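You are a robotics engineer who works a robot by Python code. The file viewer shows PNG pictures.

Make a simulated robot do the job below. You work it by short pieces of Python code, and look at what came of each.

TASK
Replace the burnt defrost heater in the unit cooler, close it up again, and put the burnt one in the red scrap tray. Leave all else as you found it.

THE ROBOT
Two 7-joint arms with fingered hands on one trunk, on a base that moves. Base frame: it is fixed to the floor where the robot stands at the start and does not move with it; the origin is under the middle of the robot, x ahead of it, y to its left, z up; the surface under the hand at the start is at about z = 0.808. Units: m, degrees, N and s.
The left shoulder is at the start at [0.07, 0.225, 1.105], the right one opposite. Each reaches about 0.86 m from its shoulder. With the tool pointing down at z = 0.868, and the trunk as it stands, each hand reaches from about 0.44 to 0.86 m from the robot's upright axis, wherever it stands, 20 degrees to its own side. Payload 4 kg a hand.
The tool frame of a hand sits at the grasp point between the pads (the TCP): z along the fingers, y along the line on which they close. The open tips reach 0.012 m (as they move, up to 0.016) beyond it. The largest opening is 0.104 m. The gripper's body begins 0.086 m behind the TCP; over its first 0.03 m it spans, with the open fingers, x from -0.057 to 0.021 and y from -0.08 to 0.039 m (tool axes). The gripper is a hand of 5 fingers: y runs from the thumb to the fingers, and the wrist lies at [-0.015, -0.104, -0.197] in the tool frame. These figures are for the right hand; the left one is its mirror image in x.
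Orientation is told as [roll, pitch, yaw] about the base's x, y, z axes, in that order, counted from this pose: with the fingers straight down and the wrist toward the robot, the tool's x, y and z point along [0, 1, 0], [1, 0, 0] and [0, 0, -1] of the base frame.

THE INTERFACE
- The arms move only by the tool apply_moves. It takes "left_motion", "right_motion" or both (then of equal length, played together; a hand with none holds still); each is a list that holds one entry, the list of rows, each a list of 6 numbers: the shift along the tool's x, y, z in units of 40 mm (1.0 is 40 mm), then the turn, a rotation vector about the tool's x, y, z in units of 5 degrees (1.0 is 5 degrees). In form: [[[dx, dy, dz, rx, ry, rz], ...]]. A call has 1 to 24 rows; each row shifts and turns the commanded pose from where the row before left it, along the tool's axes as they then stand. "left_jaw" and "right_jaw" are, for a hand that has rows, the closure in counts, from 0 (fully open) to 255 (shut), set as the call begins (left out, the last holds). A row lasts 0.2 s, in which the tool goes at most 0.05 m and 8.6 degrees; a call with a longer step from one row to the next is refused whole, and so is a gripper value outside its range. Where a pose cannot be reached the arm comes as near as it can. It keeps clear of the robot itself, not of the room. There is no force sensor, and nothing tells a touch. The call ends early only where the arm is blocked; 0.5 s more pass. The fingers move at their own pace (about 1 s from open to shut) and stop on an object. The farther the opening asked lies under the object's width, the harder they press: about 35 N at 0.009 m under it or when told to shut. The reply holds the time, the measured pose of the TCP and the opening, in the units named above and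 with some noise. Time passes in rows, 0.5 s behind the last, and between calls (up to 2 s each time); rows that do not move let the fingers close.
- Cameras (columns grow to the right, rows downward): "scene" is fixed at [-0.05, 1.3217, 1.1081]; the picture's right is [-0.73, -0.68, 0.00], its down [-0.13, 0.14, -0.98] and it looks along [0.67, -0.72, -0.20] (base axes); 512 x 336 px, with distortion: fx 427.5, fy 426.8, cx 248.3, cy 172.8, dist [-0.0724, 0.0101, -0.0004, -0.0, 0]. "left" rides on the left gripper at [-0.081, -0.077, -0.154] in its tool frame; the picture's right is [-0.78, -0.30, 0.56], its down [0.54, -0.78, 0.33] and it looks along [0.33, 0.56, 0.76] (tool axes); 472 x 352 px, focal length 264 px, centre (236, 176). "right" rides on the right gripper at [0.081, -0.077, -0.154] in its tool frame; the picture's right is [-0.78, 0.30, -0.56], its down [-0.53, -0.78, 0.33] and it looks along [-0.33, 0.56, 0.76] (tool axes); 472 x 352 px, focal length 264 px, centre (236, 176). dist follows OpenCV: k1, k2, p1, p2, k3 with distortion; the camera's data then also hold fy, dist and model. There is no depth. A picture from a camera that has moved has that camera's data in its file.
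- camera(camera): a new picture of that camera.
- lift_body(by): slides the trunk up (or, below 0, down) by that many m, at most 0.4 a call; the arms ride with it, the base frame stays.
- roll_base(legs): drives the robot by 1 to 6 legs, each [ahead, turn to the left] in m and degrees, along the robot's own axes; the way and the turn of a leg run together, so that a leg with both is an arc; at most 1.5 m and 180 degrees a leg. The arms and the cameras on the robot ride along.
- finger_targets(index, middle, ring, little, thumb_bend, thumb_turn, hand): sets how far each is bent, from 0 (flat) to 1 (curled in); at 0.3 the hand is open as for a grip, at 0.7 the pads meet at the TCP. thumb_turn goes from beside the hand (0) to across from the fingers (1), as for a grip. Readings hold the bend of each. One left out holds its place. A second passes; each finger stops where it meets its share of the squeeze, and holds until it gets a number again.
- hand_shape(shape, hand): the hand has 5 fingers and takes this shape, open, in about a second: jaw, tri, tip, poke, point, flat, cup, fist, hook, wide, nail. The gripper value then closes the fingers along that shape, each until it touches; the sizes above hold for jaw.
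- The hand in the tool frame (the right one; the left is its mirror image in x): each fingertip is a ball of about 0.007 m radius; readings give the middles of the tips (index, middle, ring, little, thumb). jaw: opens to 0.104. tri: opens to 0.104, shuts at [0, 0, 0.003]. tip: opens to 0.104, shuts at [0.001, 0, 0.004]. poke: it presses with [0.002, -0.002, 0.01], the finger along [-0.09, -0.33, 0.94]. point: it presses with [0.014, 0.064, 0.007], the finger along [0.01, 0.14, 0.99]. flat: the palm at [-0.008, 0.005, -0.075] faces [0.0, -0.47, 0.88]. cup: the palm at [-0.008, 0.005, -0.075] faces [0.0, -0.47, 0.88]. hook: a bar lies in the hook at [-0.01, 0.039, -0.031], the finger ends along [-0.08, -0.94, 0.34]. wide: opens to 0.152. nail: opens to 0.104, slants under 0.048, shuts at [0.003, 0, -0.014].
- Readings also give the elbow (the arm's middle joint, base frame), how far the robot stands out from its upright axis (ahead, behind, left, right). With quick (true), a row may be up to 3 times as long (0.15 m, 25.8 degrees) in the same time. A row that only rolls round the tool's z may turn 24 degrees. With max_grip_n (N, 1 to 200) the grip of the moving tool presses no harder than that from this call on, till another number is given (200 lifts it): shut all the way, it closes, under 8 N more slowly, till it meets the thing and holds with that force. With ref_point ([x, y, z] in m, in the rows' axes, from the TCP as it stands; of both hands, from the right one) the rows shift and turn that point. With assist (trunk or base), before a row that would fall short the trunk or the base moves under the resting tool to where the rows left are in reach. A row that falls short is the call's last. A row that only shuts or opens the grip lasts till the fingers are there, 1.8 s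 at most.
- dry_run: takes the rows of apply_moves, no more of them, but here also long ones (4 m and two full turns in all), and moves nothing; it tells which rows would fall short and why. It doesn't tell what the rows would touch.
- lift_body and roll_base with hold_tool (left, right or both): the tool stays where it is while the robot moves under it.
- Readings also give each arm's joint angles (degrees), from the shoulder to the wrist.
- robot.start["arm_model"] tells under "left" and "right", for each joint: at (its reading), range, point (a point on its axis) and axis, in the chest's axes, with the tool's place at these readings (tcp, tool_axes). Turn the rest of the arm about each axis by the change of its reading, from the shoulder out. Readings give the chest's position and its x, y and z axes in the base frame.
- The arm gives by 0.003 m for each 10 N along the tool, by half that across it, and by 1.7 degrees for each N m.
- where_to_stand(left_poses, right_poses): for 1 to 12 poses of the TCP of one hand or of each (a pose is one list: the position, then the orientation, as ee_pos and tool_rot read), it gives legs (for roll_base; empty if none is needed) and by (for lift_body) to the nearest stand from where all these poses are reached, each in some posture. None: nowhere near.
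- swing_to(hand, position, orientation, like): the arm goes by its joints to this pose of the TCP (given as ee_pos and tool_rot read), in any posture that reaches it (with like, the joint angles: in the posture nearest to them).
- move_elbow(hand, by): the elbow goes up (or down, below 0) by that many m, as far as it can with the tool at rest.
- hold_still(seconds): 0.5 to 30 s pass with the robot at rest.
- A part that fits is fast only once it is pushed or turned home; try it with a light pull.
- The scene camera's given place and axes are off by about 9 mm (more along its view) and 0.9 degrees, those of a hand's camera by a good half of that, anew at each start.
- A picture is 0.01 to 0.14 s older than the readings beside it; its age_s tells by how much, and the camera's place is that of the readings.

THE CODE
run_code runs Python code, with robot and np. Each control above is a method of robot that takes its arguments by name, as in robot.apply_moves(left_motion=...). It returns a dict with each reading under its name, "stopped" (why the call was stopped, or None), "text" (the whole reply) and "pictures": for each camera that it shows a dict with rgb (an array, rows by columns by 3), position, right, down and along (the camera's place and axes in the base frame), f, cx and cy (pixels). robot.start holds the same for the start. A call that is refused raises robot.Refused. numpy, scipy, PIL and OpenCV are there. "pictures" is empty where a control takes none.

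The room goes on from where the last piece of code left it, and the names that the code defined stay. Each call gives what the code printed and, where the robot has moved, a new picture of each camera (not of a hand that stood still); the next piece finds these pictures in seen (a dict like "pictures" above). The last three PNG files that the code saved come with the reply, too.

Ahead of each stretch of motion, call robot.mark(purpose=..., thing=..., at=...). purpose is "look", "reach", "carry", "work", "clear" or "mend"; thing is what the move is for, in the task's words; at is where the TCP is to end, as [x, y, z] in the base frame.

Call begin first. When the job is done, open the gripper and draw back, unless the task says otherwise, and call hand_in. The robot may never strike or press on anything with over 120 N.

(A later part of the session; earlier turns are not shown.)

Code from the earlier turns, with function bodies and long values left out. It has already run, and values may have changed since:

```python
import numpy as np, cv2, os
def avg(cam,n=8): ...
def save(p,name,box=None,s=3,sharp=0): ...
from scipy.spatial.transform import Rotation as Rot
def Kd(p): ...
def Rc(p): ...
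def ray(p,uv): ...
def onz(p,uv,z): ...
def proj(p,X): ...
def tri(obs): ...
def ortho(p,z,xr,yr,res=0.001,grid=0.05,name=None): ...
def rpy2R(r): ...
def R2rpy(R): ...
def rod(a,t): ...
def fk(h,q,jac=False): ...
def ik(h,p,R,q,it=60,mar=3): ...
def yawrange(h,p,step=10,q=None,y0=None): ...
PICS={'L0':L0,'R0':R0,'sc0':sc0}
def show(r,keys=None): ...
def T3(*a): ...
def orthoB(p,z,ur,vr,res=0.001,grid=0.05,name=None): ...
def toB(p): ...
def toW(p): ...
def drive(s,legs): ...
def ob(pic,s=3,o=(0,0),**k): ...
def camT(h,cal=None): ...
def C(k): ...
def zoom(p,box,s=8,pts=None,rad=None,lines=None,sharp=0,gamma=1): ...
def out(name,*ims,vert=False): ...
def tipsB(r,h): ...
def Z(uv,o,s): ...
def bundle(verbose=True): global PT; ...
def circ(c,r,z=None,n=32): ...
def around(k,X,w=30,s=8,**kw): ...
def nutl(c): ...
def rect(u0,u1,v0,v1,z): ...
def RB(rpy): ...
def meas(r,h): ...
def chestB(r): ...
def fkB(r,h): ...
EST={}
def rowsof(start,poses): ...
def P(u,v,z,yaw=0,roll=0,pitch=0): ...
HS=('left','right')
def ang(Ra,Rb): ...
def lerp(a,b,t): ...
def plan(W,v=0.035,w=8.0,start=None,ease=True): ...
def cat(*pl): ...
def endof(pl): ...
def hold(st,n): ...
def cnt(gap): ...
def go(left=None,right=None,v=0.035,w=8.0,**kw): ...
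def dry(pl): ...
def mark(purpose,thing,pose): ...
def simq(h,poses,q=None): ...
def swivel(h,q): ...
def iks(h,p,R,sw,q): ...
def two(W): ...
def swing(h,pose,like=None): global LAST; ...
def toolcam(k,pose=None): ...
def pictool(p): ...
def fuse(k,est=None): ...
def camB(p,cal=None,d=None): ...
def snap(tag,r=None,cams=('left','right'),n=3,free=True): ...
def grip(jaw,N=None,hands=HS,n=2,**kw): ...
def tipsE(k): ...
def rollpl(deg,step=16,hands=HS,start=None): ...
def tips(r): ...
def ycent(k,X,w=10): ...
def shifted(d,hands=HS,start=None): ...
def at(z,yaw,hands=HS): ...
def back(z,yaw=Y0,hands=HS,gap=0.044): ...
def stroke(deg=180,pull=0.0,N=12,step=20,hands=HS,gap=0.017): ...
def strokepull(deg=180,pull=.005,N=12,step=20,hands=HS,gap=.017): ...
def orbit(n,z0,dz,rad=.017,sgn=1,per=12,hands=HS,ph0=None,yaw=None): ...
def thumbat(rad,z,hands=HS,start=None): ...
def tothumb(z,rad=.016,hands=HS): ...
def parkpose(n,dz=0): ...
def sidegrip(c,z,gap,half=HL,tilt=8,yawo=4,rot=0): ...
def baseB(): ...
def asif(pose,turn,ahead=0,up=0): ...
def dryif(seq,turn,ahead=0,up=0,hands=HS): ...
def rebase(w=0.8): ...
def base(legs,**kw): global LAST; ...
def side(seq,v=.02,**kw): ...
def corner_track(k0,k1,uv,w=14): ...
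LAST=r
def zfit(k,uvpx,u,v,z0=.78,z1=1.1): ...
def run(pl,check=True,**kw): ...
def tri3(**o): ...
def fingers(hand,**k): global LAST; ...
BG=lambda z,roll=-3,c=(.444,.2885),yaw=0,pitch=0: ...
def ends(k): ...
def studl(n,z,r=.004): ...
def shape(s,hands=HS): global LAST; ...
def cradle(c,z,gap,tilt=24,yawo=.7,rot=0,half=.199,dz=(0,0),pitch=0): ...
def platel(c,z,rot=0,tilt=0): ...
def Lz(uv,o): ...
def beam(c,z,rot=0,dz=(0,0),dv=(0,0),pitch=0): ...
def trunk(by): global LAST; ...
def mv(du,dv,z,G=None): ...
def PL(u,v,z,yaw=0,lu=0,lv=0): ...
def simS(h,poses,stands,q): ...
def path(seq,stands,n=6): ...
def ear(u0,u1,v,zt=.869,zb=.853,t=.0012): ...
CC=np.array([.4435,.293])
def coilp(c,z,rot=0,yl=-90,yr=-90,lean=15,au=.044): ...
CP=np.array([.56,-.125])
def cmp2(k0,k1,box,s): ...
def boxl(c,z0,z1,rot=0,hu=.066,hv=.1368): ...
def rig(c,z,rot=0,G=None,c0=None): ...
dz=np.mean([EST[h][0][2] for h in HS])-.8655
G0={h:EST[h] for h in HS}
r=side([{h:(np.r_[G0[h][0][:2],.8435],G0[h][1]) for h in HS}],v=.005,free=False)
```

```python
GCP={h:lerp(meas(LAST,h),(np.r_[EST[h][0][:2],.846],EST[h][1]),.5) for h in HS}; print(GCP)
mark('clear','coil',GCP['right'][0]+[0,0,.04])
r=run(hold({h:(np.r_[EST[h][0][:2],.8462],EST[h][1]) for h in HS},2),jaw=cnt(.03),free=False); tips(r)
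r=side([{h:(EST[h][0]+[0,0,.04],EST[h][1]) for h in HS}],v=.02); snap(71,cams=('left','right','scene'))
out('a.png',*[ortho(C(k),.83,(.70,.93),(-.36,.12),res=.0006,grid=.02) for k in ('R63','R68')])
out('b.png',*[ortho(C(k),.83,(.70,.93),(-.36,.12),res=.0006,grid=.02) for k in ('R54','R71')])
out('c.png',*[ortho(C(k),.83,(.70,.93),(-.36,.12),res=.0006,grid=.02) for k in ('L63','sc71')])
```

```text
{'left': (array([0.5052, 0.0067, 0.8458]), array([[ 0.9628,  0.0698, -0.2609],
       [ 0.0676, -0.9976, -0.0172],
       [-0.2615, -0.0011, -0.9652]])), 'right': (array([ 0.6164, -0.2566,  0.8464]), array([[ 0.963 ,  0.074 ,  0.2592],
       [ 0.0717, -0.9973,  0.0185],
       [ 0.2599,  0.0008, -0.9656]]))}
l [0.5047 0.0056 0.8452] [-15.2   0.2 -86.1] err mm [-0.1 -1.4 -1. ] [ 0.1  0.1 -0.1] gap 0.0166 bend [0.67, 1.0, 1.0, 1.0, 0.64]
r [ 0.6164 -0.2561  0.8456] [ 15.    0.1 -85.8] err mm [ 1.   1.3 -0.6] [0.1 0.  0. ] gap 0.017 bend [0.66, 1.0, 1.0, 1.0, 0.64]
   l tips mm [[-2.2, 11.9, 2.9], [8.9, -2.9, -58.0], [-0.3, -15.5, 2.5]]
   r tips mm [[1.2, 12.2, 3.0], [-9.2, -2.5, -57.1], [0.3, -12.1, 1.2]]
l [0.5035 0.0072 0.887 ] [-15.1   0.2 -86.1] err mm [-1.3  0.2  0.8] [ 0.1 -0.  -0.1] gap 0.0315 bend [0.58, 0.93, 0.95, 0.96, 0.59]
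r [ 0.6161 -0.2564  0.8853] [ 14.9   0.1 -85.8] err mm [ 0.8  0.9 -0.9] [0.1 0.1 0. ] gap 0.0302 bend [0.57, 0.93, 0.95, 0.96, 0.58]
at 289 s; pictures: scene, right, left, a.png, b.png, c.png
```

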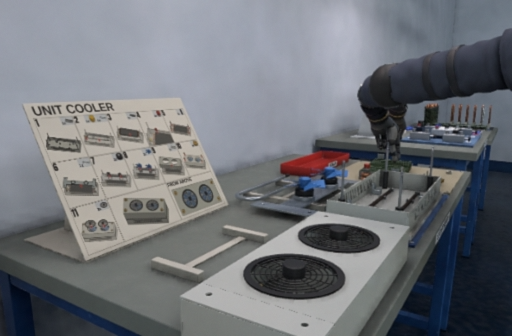

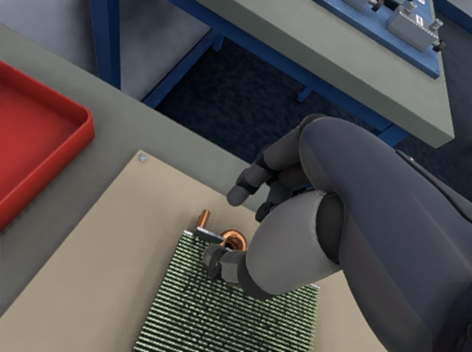

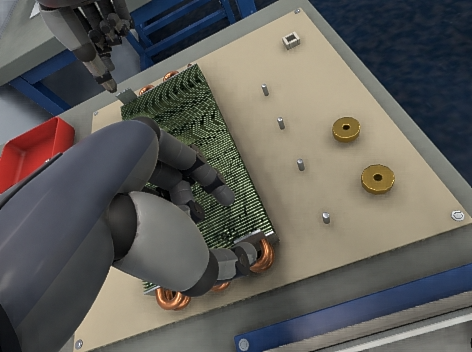

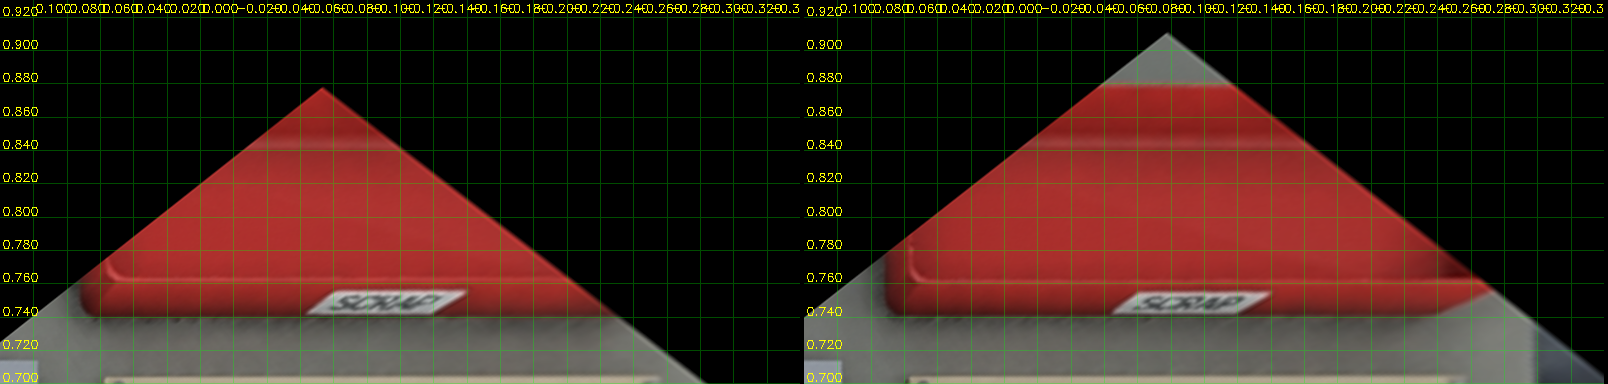

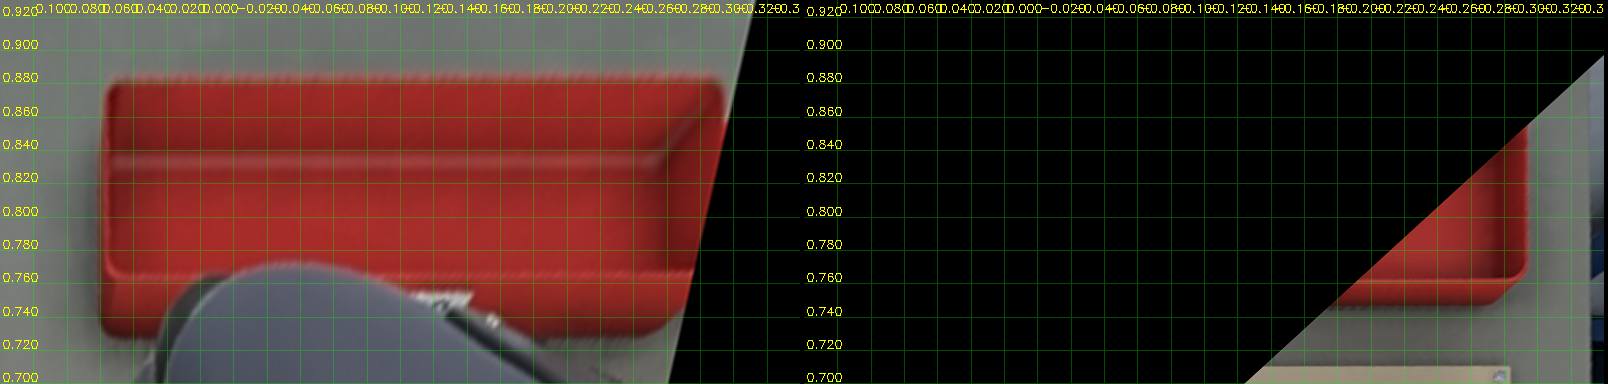

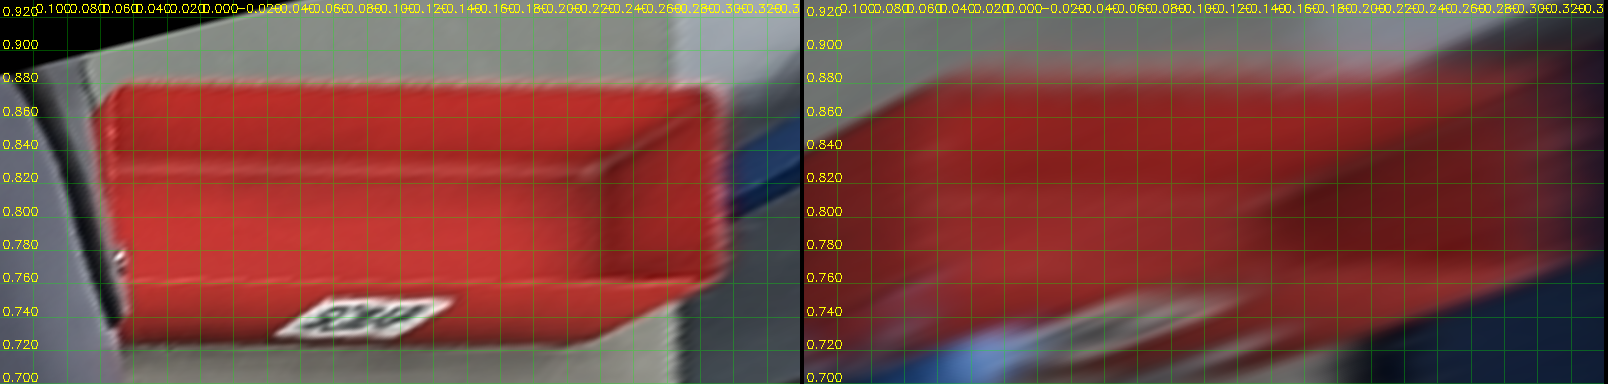

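```python
c,hd=baseB(); print(c,hd)
for h in HS:
    _,_,_,Pp=fk(h,np.array(LAST[h+'_joint angles']),True); print(h,np.round(Pp,3).tolist())
def tryik(h,pose,S,q0):
    o=simS(h,[pose],[S],np.array(q0,float))[0]; 
    for _ in range(2): o=simS(h,[pose],[S],o[:7])[0]
    return np.round(o)
for hd_ in (-5,3,10):
  for cz in (1.05,1.16):
    S=[.045,.30,hd_,cz]
    for nm,pose in (('tray',PL(.82,-.105,.812)),('trayL20',PL(.82,-.105,.812,0,0,20)),('trayR15',PL(.82,-.105,.812,0,0,-15))):
        print(hd_,cz,nm,tryik('right',pose,S,[90,40,-110,50,-130,60,-130]),tryik('right',pose,S,[90,40,-110,50,50,-60,40]))
```

```text
[0.0436 0.2994 1.1596] -4.843908862189963
left [[0.07, 0.155, 0.0], [0.07, 0.225, 0.0], [0.164, 0.202, -0.018], [0.38, 0.128, -0.06], [0.441, 0.048, -0.071], [0.532, -0.142, -0.086], [0.526, -0.176, -0.128]]
right [[0.07, -0.155, 0.0], [0.07, -0.225, -0.0], [0.121, -0.309, 0.008], [0.257, -0.497, 0.021], [0.352, -0.482, -0.012], [0.536, -0.413, -0.088], [0.552, -0.444, -0.131]]
-5 1.05 tray [  88.   29.  -96.   37.  -95.   45. -169.   31.] [ 86.  12. -69.   5.  82. -51. -21.  38.]
-5 1.05 trayL20 [  93.   19. -121.   30.  -90.   43. -169.    5.] [ 86.  18. -91.  24.  68. -49.   4.   0.]
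-5 1.05 trayR15 [  85.   34.  -90.   40.  -85.   43. -169.   52.] [ 84.  18. -66.   5.  96. -55. -23.  24.]
-5 1.16 tray [  78.   26.  -98.   31.  -95.   33. -169.   38.] [ 74.  20. -80.  17.  89. -39. -12.  27.]
-5 1.16 trayL20 [  80.   14. -121.   20.  -90.   33. -169.   12.] [ 76.  13. -92.  14.  69. -37.   3.  10.]
-5 1.16 trayR15 [  73.   31.  -85.   36.  -93.   34. -169.   62.] [ 73.  17. -64.   5. 100. -45. -29.  43.]
3 1.05 tray [  92.   42. -107.   45.  -86.   42. -169.   17.] [ 84.  38. -84.  35.  86. -50.  -1.   0.]
3 1.05 trayL20 [  91.   37. -105.   46. -110.   49. -162.    0.] [ 87.  38. -95.  46.  64. -52.  16.   0.]
3 1.05 trayR15 [  84.   47.  -89.   47.  -85.   44. -169.   39.] [ 83.  29. -53.   7.  84. -58. -24.   0.]
3 1.16 tray [  77.   39.  -96.   39.  -94.   34. -169.   23.] [ 72.  28. -62.  15.  77. -43. -16.   0.]
3 1.16 trayL20 [  79.   31. -105.   34. -110.   38. -161.    0.] [ 76.  31. -94.  34.  62. -41.  17.   0.]
3 1.16 trayR15 [  74.   44.  -91.   43.  -85.   33. -169.   51.] [ 69.  32. -59.  17.  94. -47. -23.  19.]
10 1.05 tray [  91.   55. -102.   52.  -90.   45. -169.    8.] [ 84.  53. -88.  47.  86. -49.   5.   0.]
10 1.05 trayL20 [  93.   51. -106.   57. -114.   50. -157.    0.] [ 88.  51. -96.  57.  62. -53.  21.   0.]
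10 1.05 trayR15 [  80.   59.  -81.   53.  -88.   47. -169.   32.] [ 80.  51. -77.  35. 103. -53.  -9.   0.]
10 1.16 tray [  78.   50. -100.   45.  -90.   33. -169.   13.] [ 72.  47. -85.  37.  90. -38.  -1.   0.]
10 1.16 trayL20 [  81.   46. -108.   48. -116.   39. -152.    0.] [ 76.  46. -96.  48.  58. -42.  25.   0.]
10 1.16 trayR15 [  64.   55.  -73.   49.  -94.   37. -169.   43.] [ 68.  38. -45.  12.  88. -50. -29.   0.]
at 289 s; pictures: none, as the robot has not moved
```

```python
for hd_ in (7,12):
  for cz in (1.10,1.16,1.22):
    S=[.045,.30,hd_,cz]; print('heading',hd_,'chest',cz)
    print('  R tray',tryik('right',PL(.82,-.10,.812,0,0,10),S,[90,40,-110,50,-130,60,-130]),' R pan hi',tryik('right',PL(.444,.314,.98,0,0,10),S,[100,40,-100,120,-120,90,-80]),'lo',tryik('right',PL(.444,.314,.82,0,0,10),S,[100,40,-100,120,-120,90,-80]))
    print('  L spare',tryik('left',PL(.764,.314,.82,0,0,10),S,[80,20,-100,50,40,-50,70]),' L pan hi',tryik('left',PL(.444,.314,.98,0,0,10),S,[80,20,-100,120,40,-90,100]),'lo',tryik('left',PL(.444,.314,.82,0,0,10),S,[80,20,-100,120,40,-90,100]))
```

```text
heading 7 chest 1.1
  R tray [  85.   45. -100.   46. -102.   43. -165.    0.]  R pan hi [ 121.   16. -100.  126.  -97.   95.  -69.    0.] lo [  99.   11. -114.  126. -123.   95.  -58.    0.]
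  L spare [ 80.  -1. -87.  47.  59. -52.  52.   0.]  L pan hi [100.  21. -84. 129.  66. -90. 104.   0.] lo [ 77.  22. -97. 128.  35. -87. 105.   0.]
heading 7 chest 1.16
  R tray [  78.   41.  -99.   39. -101.   37. -167.    0.]  R pan hi [ 113.   14. -106.  128. -106.   94.  -63.    0.] lo [  90.   10. -119.  121. -132.   94.  -56.    0.]
  L spare [ 74.  -3. -88.  40.  57. -46.  50.   0.]  L pan hi [ 91.  21. -89. 131.  54. -90. 106.   0.] lo [  68.   22. -101.  124.   25.  -84.  104.    0.]
heading 7 chest 1.22
  R tray [  74.   36. -110.   31.  -90.   28. -169.    5.]  R pan hi [ 105.   12. -111.  127. -116.   94.  -59.    0.] lo [  81.    9. -123.  115. -140.   92.  -56.    0.]
  L spare [ 69.  -9. -88.  26.  58. -38.  44.   0.]  L pan hi [ 83.  21. -94. 130.  42. -89. 106.   0.] lo [  61.   22. -103.  117.   16.  -78.  104.    0.]
heading 12 chest 1.1
  R tray [  86.   55. -102.   54. -104.   42. -161.    0.]  R pan hi [ 123.   21. -102.  130.  -95.   96.  -66.    0.] lo [  99.   15. -116.  129. -122.   96.  -54.    0.]
  L spare [ 79. -11. -86.  34.  62. -50.  44.   0.]  L pan hi [ 99.  16. -83. 125.  65. -88. 101.   0.] lo [ 77.  17. -97. 124.  36. -85. 102.   0.]
heading 12 chest 1.16
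  R tray [  79.   51. -102.   48. -103.   36. -161.    0.]  R pan hi [ 115.   18. -107.  132. -105.   95.  -60.    0.] lo [  90.   14. -120.  125. -132.   96.  -53.    0.]
  L spare [ 72. -16. -77.  23.  54. -44.  37.   0.]  L pan hi [ 91.  16. -88. 127.  54. -88. 102.   0.] lo [  69.   17. -100.  120.   26.  -81.  101.    0.]
heading 12 chest 1.22
  R tray [  70.   45.  -98.   37. -100.   30. -167.    0.]  R pan hi [ 105.   16. -112.  131. -115.   96.  -56.    0.] lo [  81.   14. -124.  119. -141.   94.  -53.    0.]
  L spare [ 69. -20. -90.  13.  66. -34.  34.  10.]  L pan hi [ 82.  16. -94. 126.  43. -87. 103.   0.] lo [  61.   17. -103.  114.   18.  -76.  101.    0.]
at 289 s; pictures: none, as the robot has not moved
```

```python
mark('reach','burnt defrost heater',np.array([.444,.314,.82]))
r=side([{h:(np.r_[EST[h][0][:2],.988],EST[h][1]) for h in HS}],v=.035,quiet=True)
r=base([[0,13]])
Lw=PL(.50,.58,.988,-80,12); Rw=PL(.444,.305,.975,0,0,10)
Lm=lerp(EST['left'],Lw,.62); Rm=lerp(EST['right'],Rw,.42)
pl=plan({'left':[Lm,Lw],'right':[Rm,Rw]},v=.04,w=8.)
r=run(pl,jaw={'right':cnt(.094)},max_grip_n=20); show(r); tips(r)
snap(72,cams=('left','right','scene'))
out('a.png',*[cv2.resize(PICS[k]['rgb'],None,fx=2,fy=2,interpolation=cv2.INTER_CUBIC) for k in ('L72','R72')])
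```

```text
l [0.5597 0.117  0.9891] err [ 0.2 -0.9  0.7]
r [ 0.726  -0.1122  0.9885] err [-0.5  1.9  0.3]
base [0.0442 0.3002 1.1589] 8.09 None
l [0.4981 0.5797 0.9884] [-12.    1.9 -79.6] err mm [-1.9 -0.3  0.4] [-0.2  0.1  0.6] gap 0.0315 bend [0.58, 0.93, 0.95, 0.96, 0.59]
r [0.4434 0.3048 0.9754] [-10.    0.2   0.1] err mm [-0.6 -0.2  0.4] [-0.   0.2  0.1] gap 0.0923 bend [0.35, 0.93, 0.95, 0.96, 0.36]
stopped: None t 295.7
left [0.3795 0.6634 0.9884] [-12.0, 1.9, -68.7] gap 0.0315 bend [0.58, 0.93, 0.95, 0.96, 0.59, 1.0] q [81.8, 53.3, -75.3, 90.5, 119.0, -83.6, -46.9]
right [0.3778 0.3832 0.9754] [-10.0, 0.2, 11.0] gap 0.0923 bend [0.35, 0.93, 0.95, 0.96, 0.36, 0.98] q [110.0, 16.8, -105.2, 130.2, -109.0, 96.8, -62.9]
base [-0.0115, 0.3056, 19.1] chest [-0.0127, 0.3033, 1.1652]
   l tips mm [[-1.5, 22.9, 4.3], [8.1, -4.5, -46.5], [-0.4, -23.5, 2.5]]
   r tips mm [[-0.4, 48.8, 4.8], [-7.6, -3.0, -49.0], [-0.1, -54.3, 2.8]]
at 296 s; pictures: scene, right, left, a.png
```

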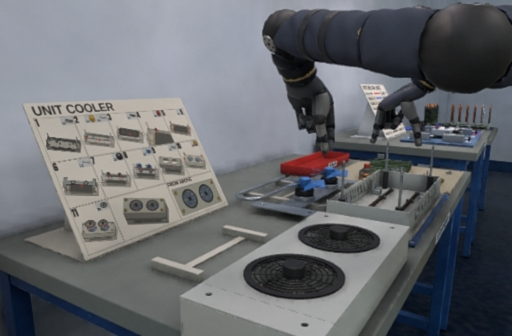

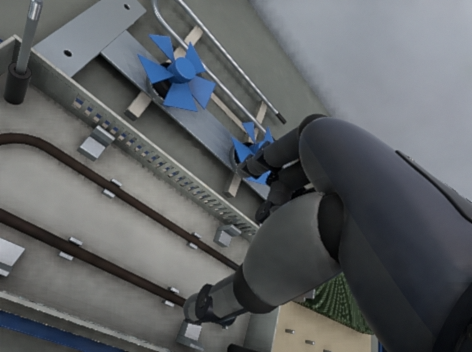

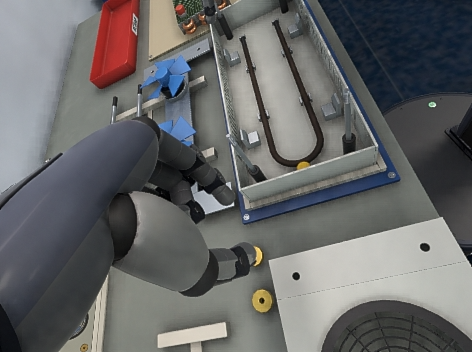

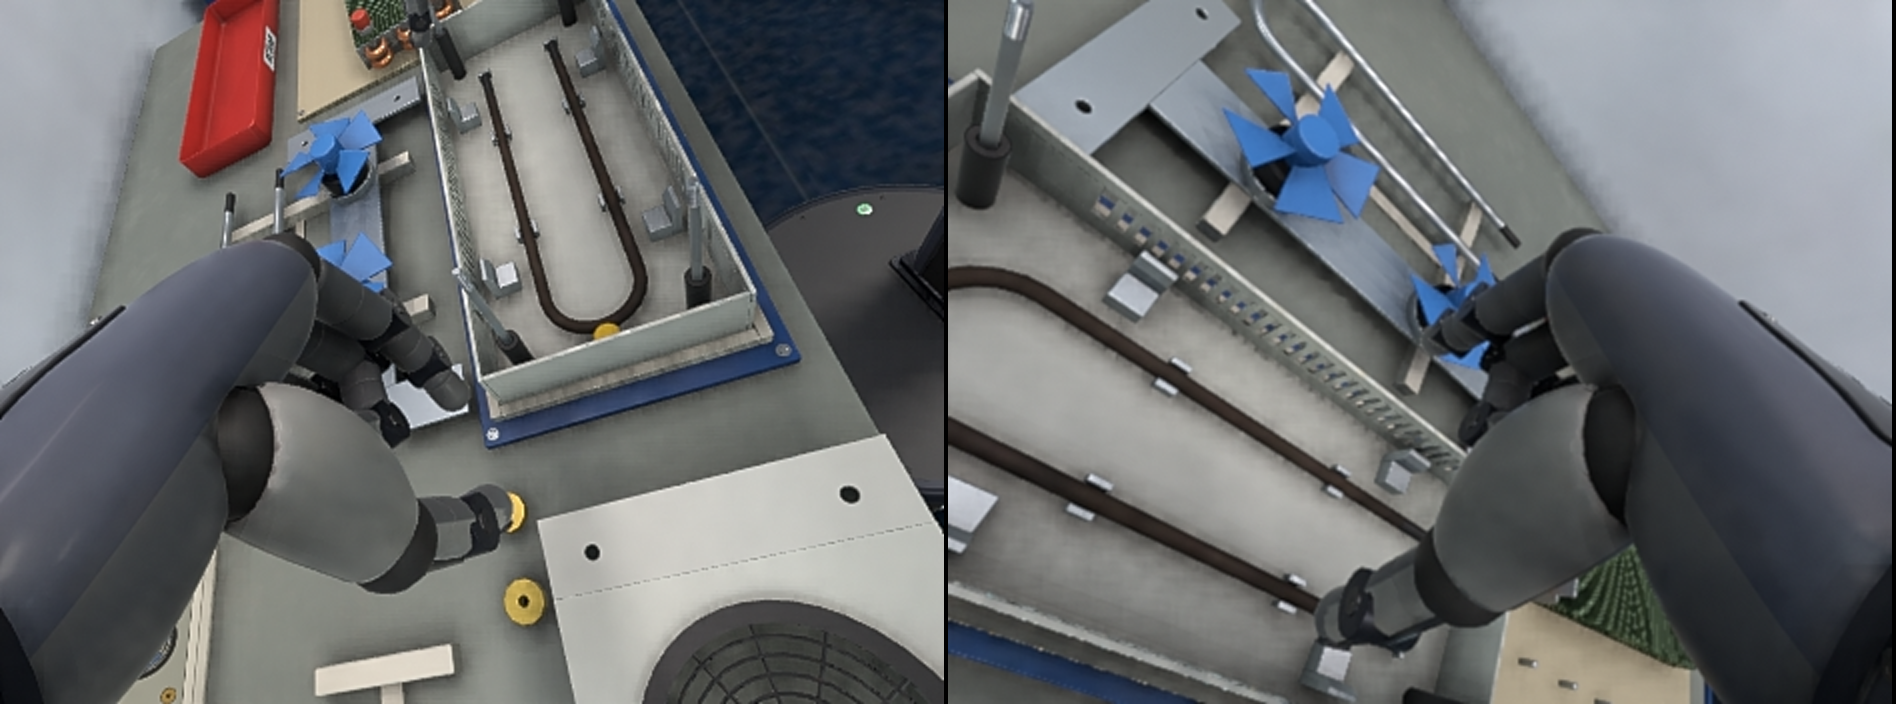

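```python
out('a.png',*[ortho(C(k),.817,(.385,.505),(.11,.49),res=.00025,grid=.01) for k in ('L72','R72')],vert=True)
out('b.png',zoom(C('R72'),(0,120,220,340),7,gamma=.8))
out('c.png',zoom(C('L72'),(220,10,350,180),7,gamma=.8))
```

```text
at 296 s; pictures: a.png, b.png, c.png
```

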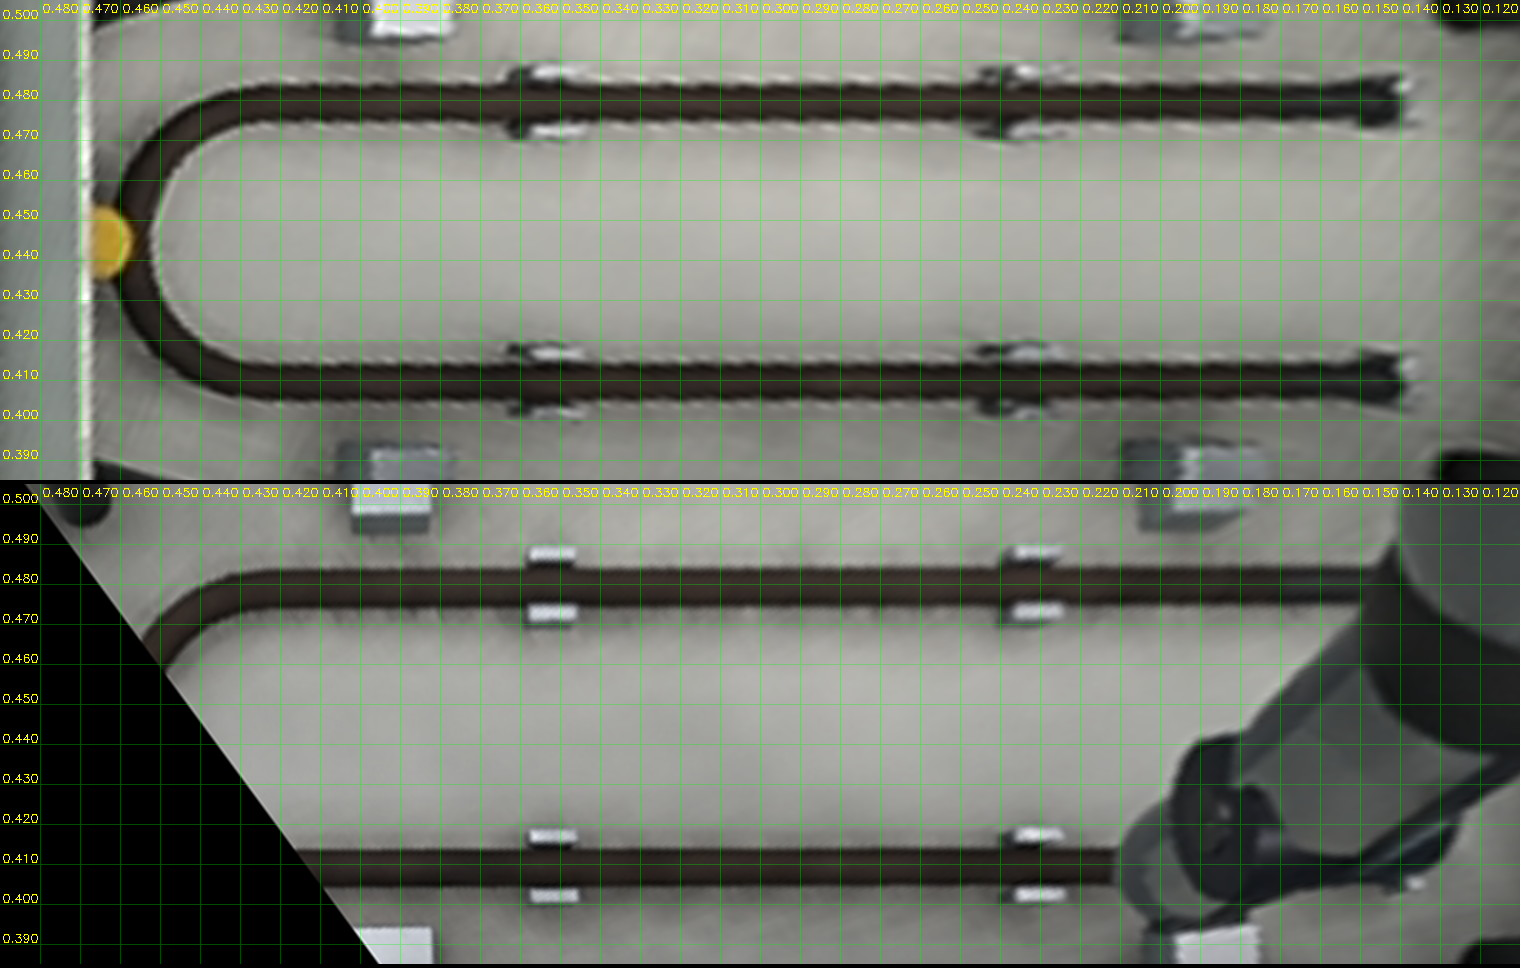

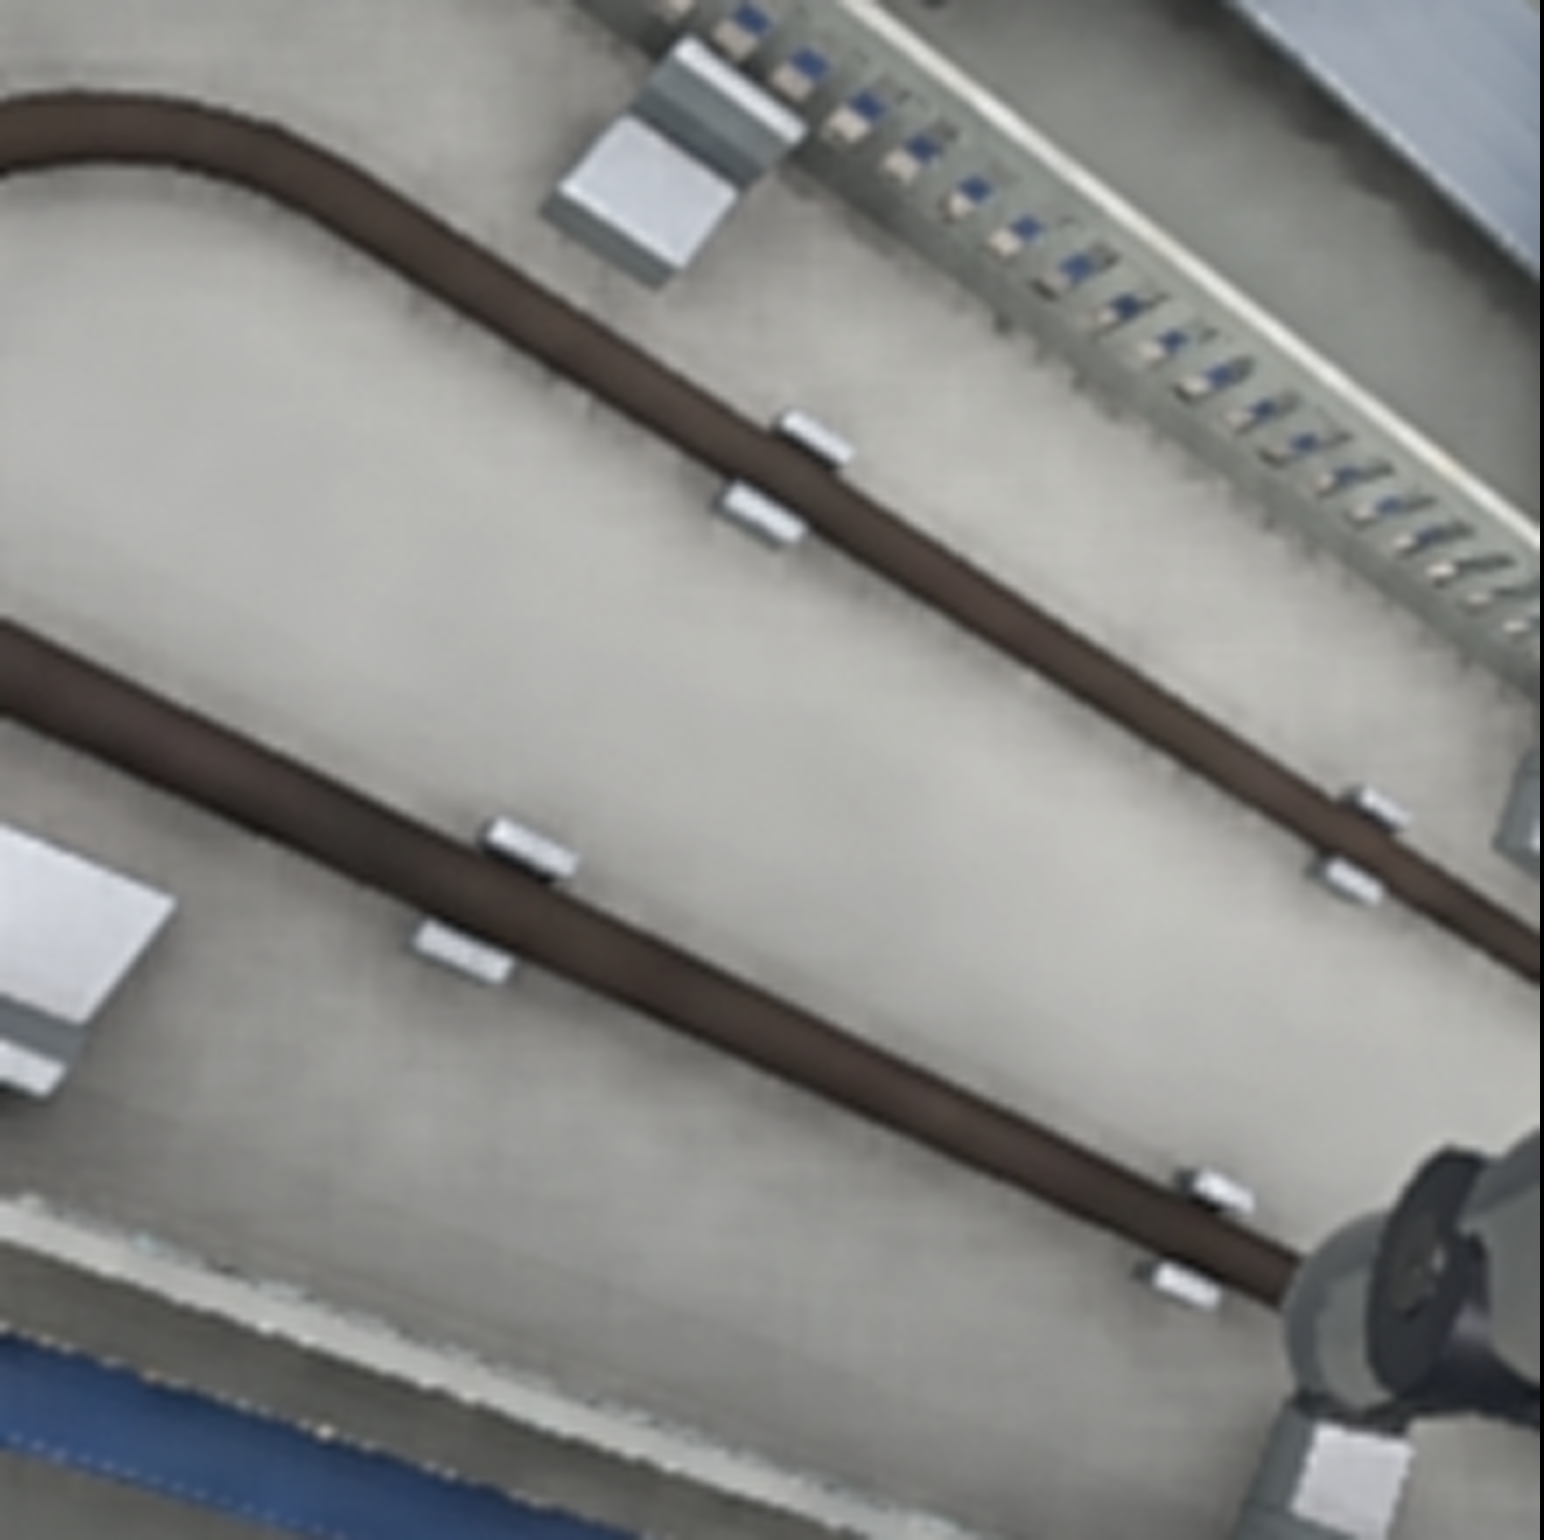

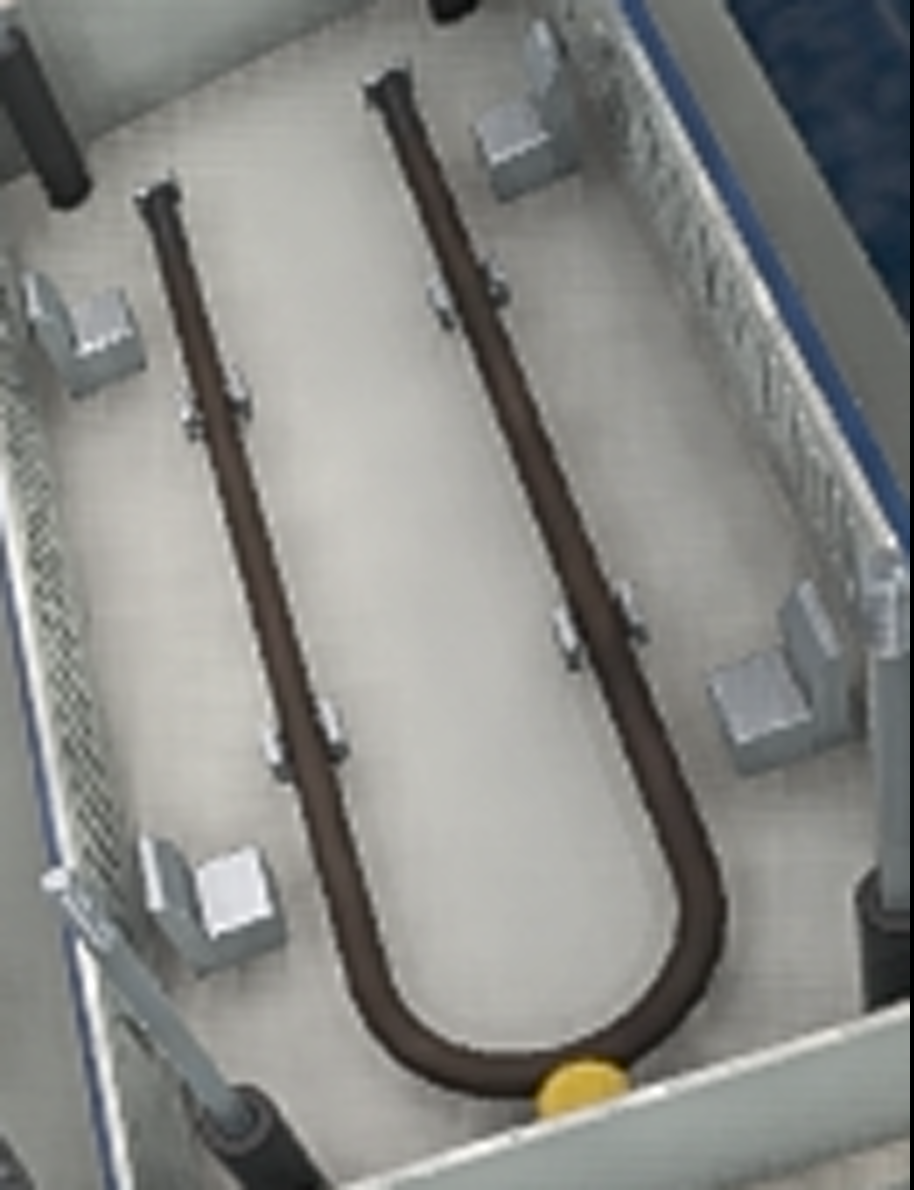

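```python
def heaterl(c,z,rot=0,r=.00425,tilt=0):
    """c: (u of axis, v of apex outer); outlines"""
    Rz=Rot.from_euler('xz',[tilt,rot],degrees=True).as_matrix(); o=[]; t=np.linspace(0,np.pi,24)
    for R_ in (.035+r,.035-r):
        pts=[[R_,-.3175,0]]+[[R_*np.cos(a),-.03925+R_*np.sin(a),0] for a in t]+[[-R_,-.3175,0]]
        o.append((np.array(pts)+[0,.1505,0])@Rz.T+np.r_[c[0],c[1]-.1505,z])
    o+= [np.array([o[0][0],o[1][0]]),np.array([o[0][-1],o[1][-1]])]
    return o
HSEAT=np.array([.4442,.4595]); HZ=.8168
gp=PL(.4442,.3095,.8245,0,0,10); tp=PL(.82,-.108,.814,0,0,10)
dry(plan({'right':[gp,shifted(gp,[0,0,.15]) if False else (gp[0]+[0,0,.15],gp[1]),(tp[0]+[0,0,.12],tp[1]),tp]},v=.05))
r=go(right=(gp[0]+[0,0,.008],gp[1]),v=.03); tips(r); snap(73,cams=('left','right','scene'))
T=tipsE('R73')[[0,4]]; print(T)
out('a.png',zoom(C('R73'),(0,90,330,352),4,lines=heaterl(HSEAT,HZ),pts=T,gamma=.8))
out('b.png',zoom(C('L73'),(220,10,350,180),6,lines=heaterl(HSEAT,HZ),pts=T,gamma=.8),zoom(C('sc73'),(340,150,450,225),8,lines=heaterl(HSEAT,HZ),pts=T,gamma=.8))
```

```text
every row is in reach
r [0.4442 0.3097 0.8323] [-10.    0.2   0. ] err mm [-0.   0.2 -0.2] [-0.   0.2  0. ] gap 0.0923 bend [0.35, 0.93, 0.95, 0.96, 0.36]
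   l tips mm [[-1.5, 22.9, 4.3], [8.1, -4.5, -46.5], [-0.4, -23.5, 2.5]]
   r tips mm [[-0.4, 48.8, 4.8], [-7.6, -3.0, -49.0], [-0.1, -54.3, 2.8]]
[[0.4929 0.308  0.8275]
 [0.3899 0.3085 0.8296]]
at 297 s; pictures: scene, right, a.png, b.png
```

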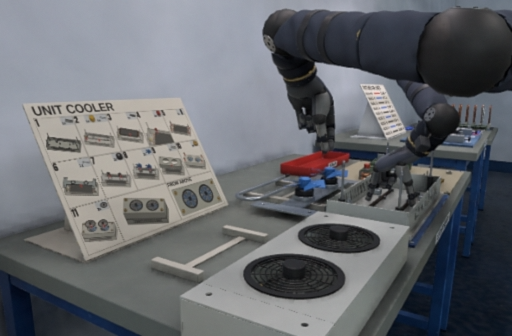

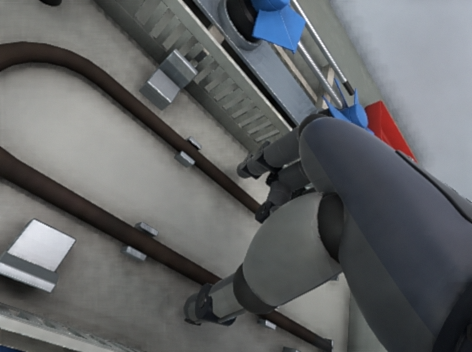

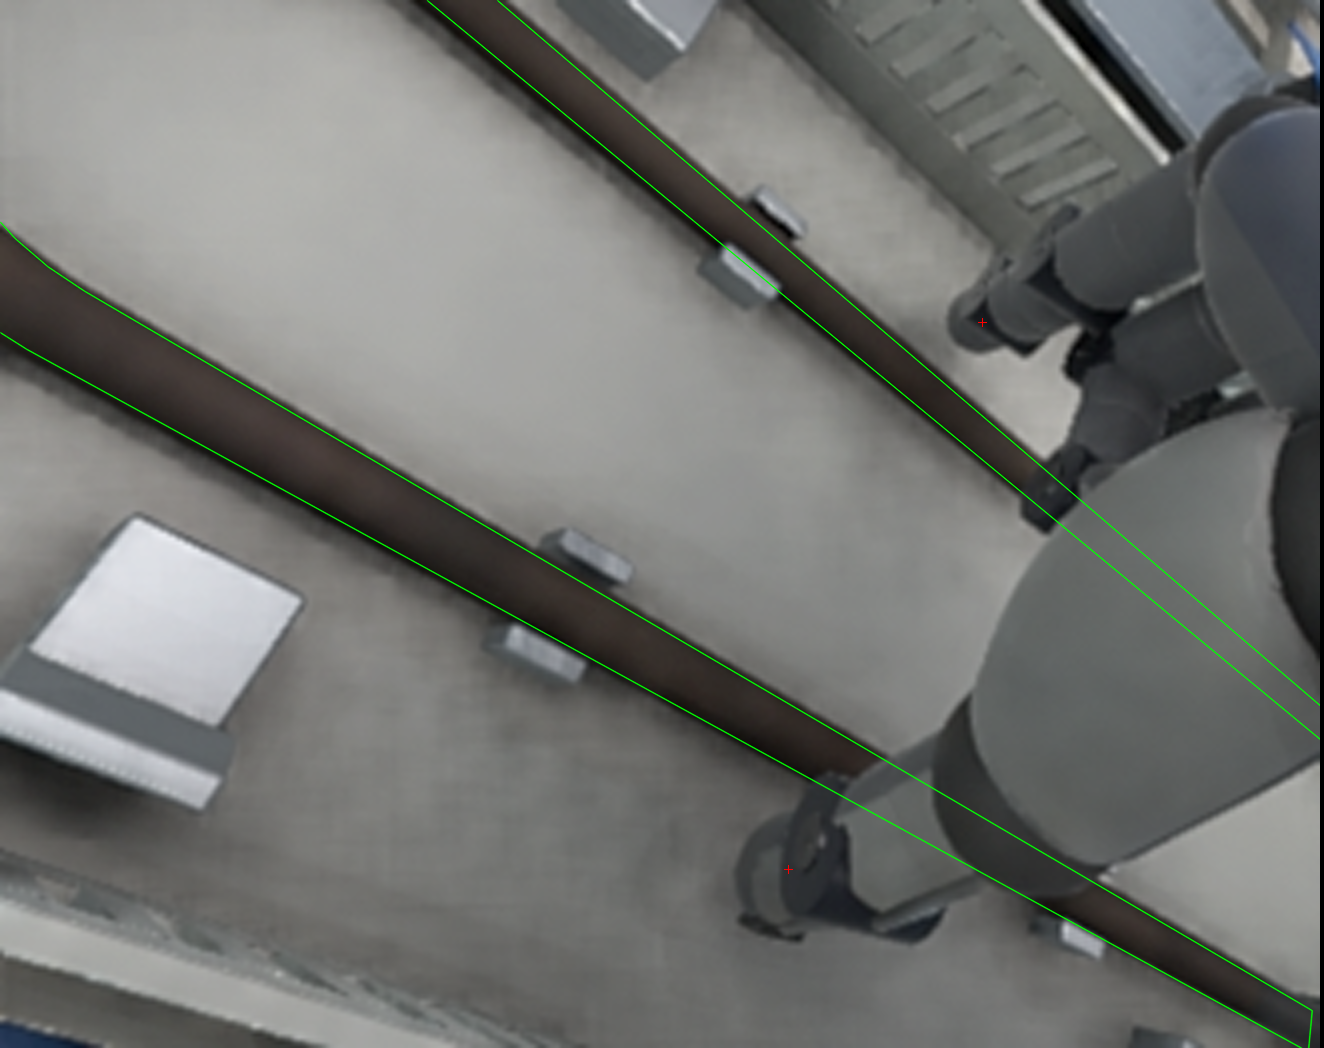

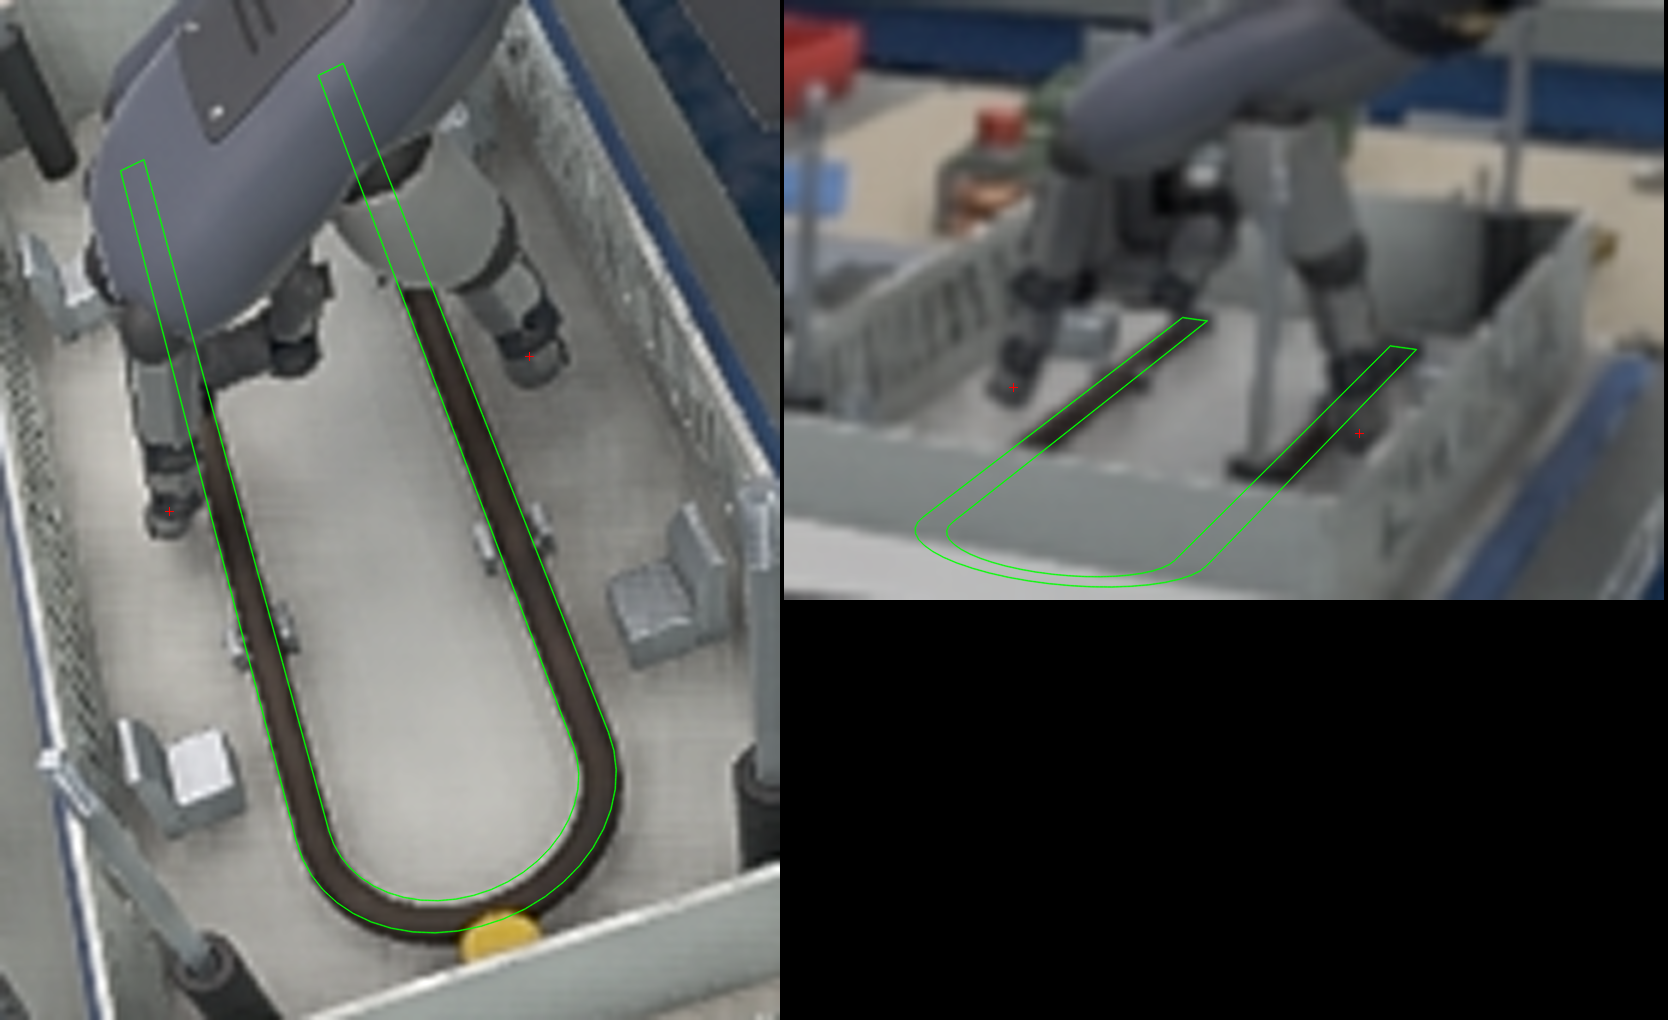

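```python
gp=PL(.4455,.3100,.8243,0,-1,10)
r=go(right=gp,v=.006); 
r=grip(cnt(.064),N=15,hands=('right',),n=3); tips(r); snap(74,cams=('left','right'),free=False)
print(tipsE('R74')[[0,4]])
mark('carry','burnt defrost heater',tp)
r=go(right=(EST['right'][0]+[0,0,.014],EST['right'][1]),v=.006); tips(r); snap(75,cams=('left','right','scene'))
out('a.png',*[zoom(C(k),(0,30,330,352),2.8,gamma=.8) for k in ('R74','R75')])
out('b.png',zoom(C('L75'),(220,10,350,180),6,lines=heaterl(HSEAT,HZ+.014),gamma=.8),zoom(C('sc75'),(340,150,450,225),8,lines=heaterl(HSEAT,HZ+.014),gamma=.8))
```

```text
r [0.4458 0.3093 0.8235] [-10.   -1.    0.2] err mm [ 0.3 -0.7 -0.8] [-0.   0.   0.2] gap 0.0923 bend [0.35, 0.93, 0.95, 0.96, 0.36]
r [0.4456 0.3094 0.8247] [-10.   -1.    0.2] err mm [-0.  -0.4  0.6] [0.  0.  0.1] gap 0.0791 bend [0.4, 1.0, 1.0, 1.0, 0.42]
   l tips mm [[-1.5, 22.9, 4.3], [8.1, -4.5, -46.5], [-0.4, -23.5, 2.5]]
   r tips mm [[-0.2, 43.7, 5.3], [-7.9, -4.4, -57.7], [0.3, -43.4, 2.5]]
[[0.4888 0.3077 0.8203]
 [0.4016 0.3084 0.8215]]
r [0.4445 0.3095 0.8377] [-10.   -1.    0.2] err mm [-1.1 -0.3 -0.4] [0.  0.  0.1] gap 0.079 bend [0.4, 1.0, 1.0, 1.0, 0.42]
   l tips mm [[-1.5, 22.9, 4.3], [8.1, -4.5, -46.5], [-0.4, -23.5, 2.5]]
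   r tips mm [[0.6, 44.3, 5.4], [-8.9, -2.3, -57.9], [0.3, -43.4, 2.5]]
at 301 s; pictures: scene, right, a.png, b.png
```

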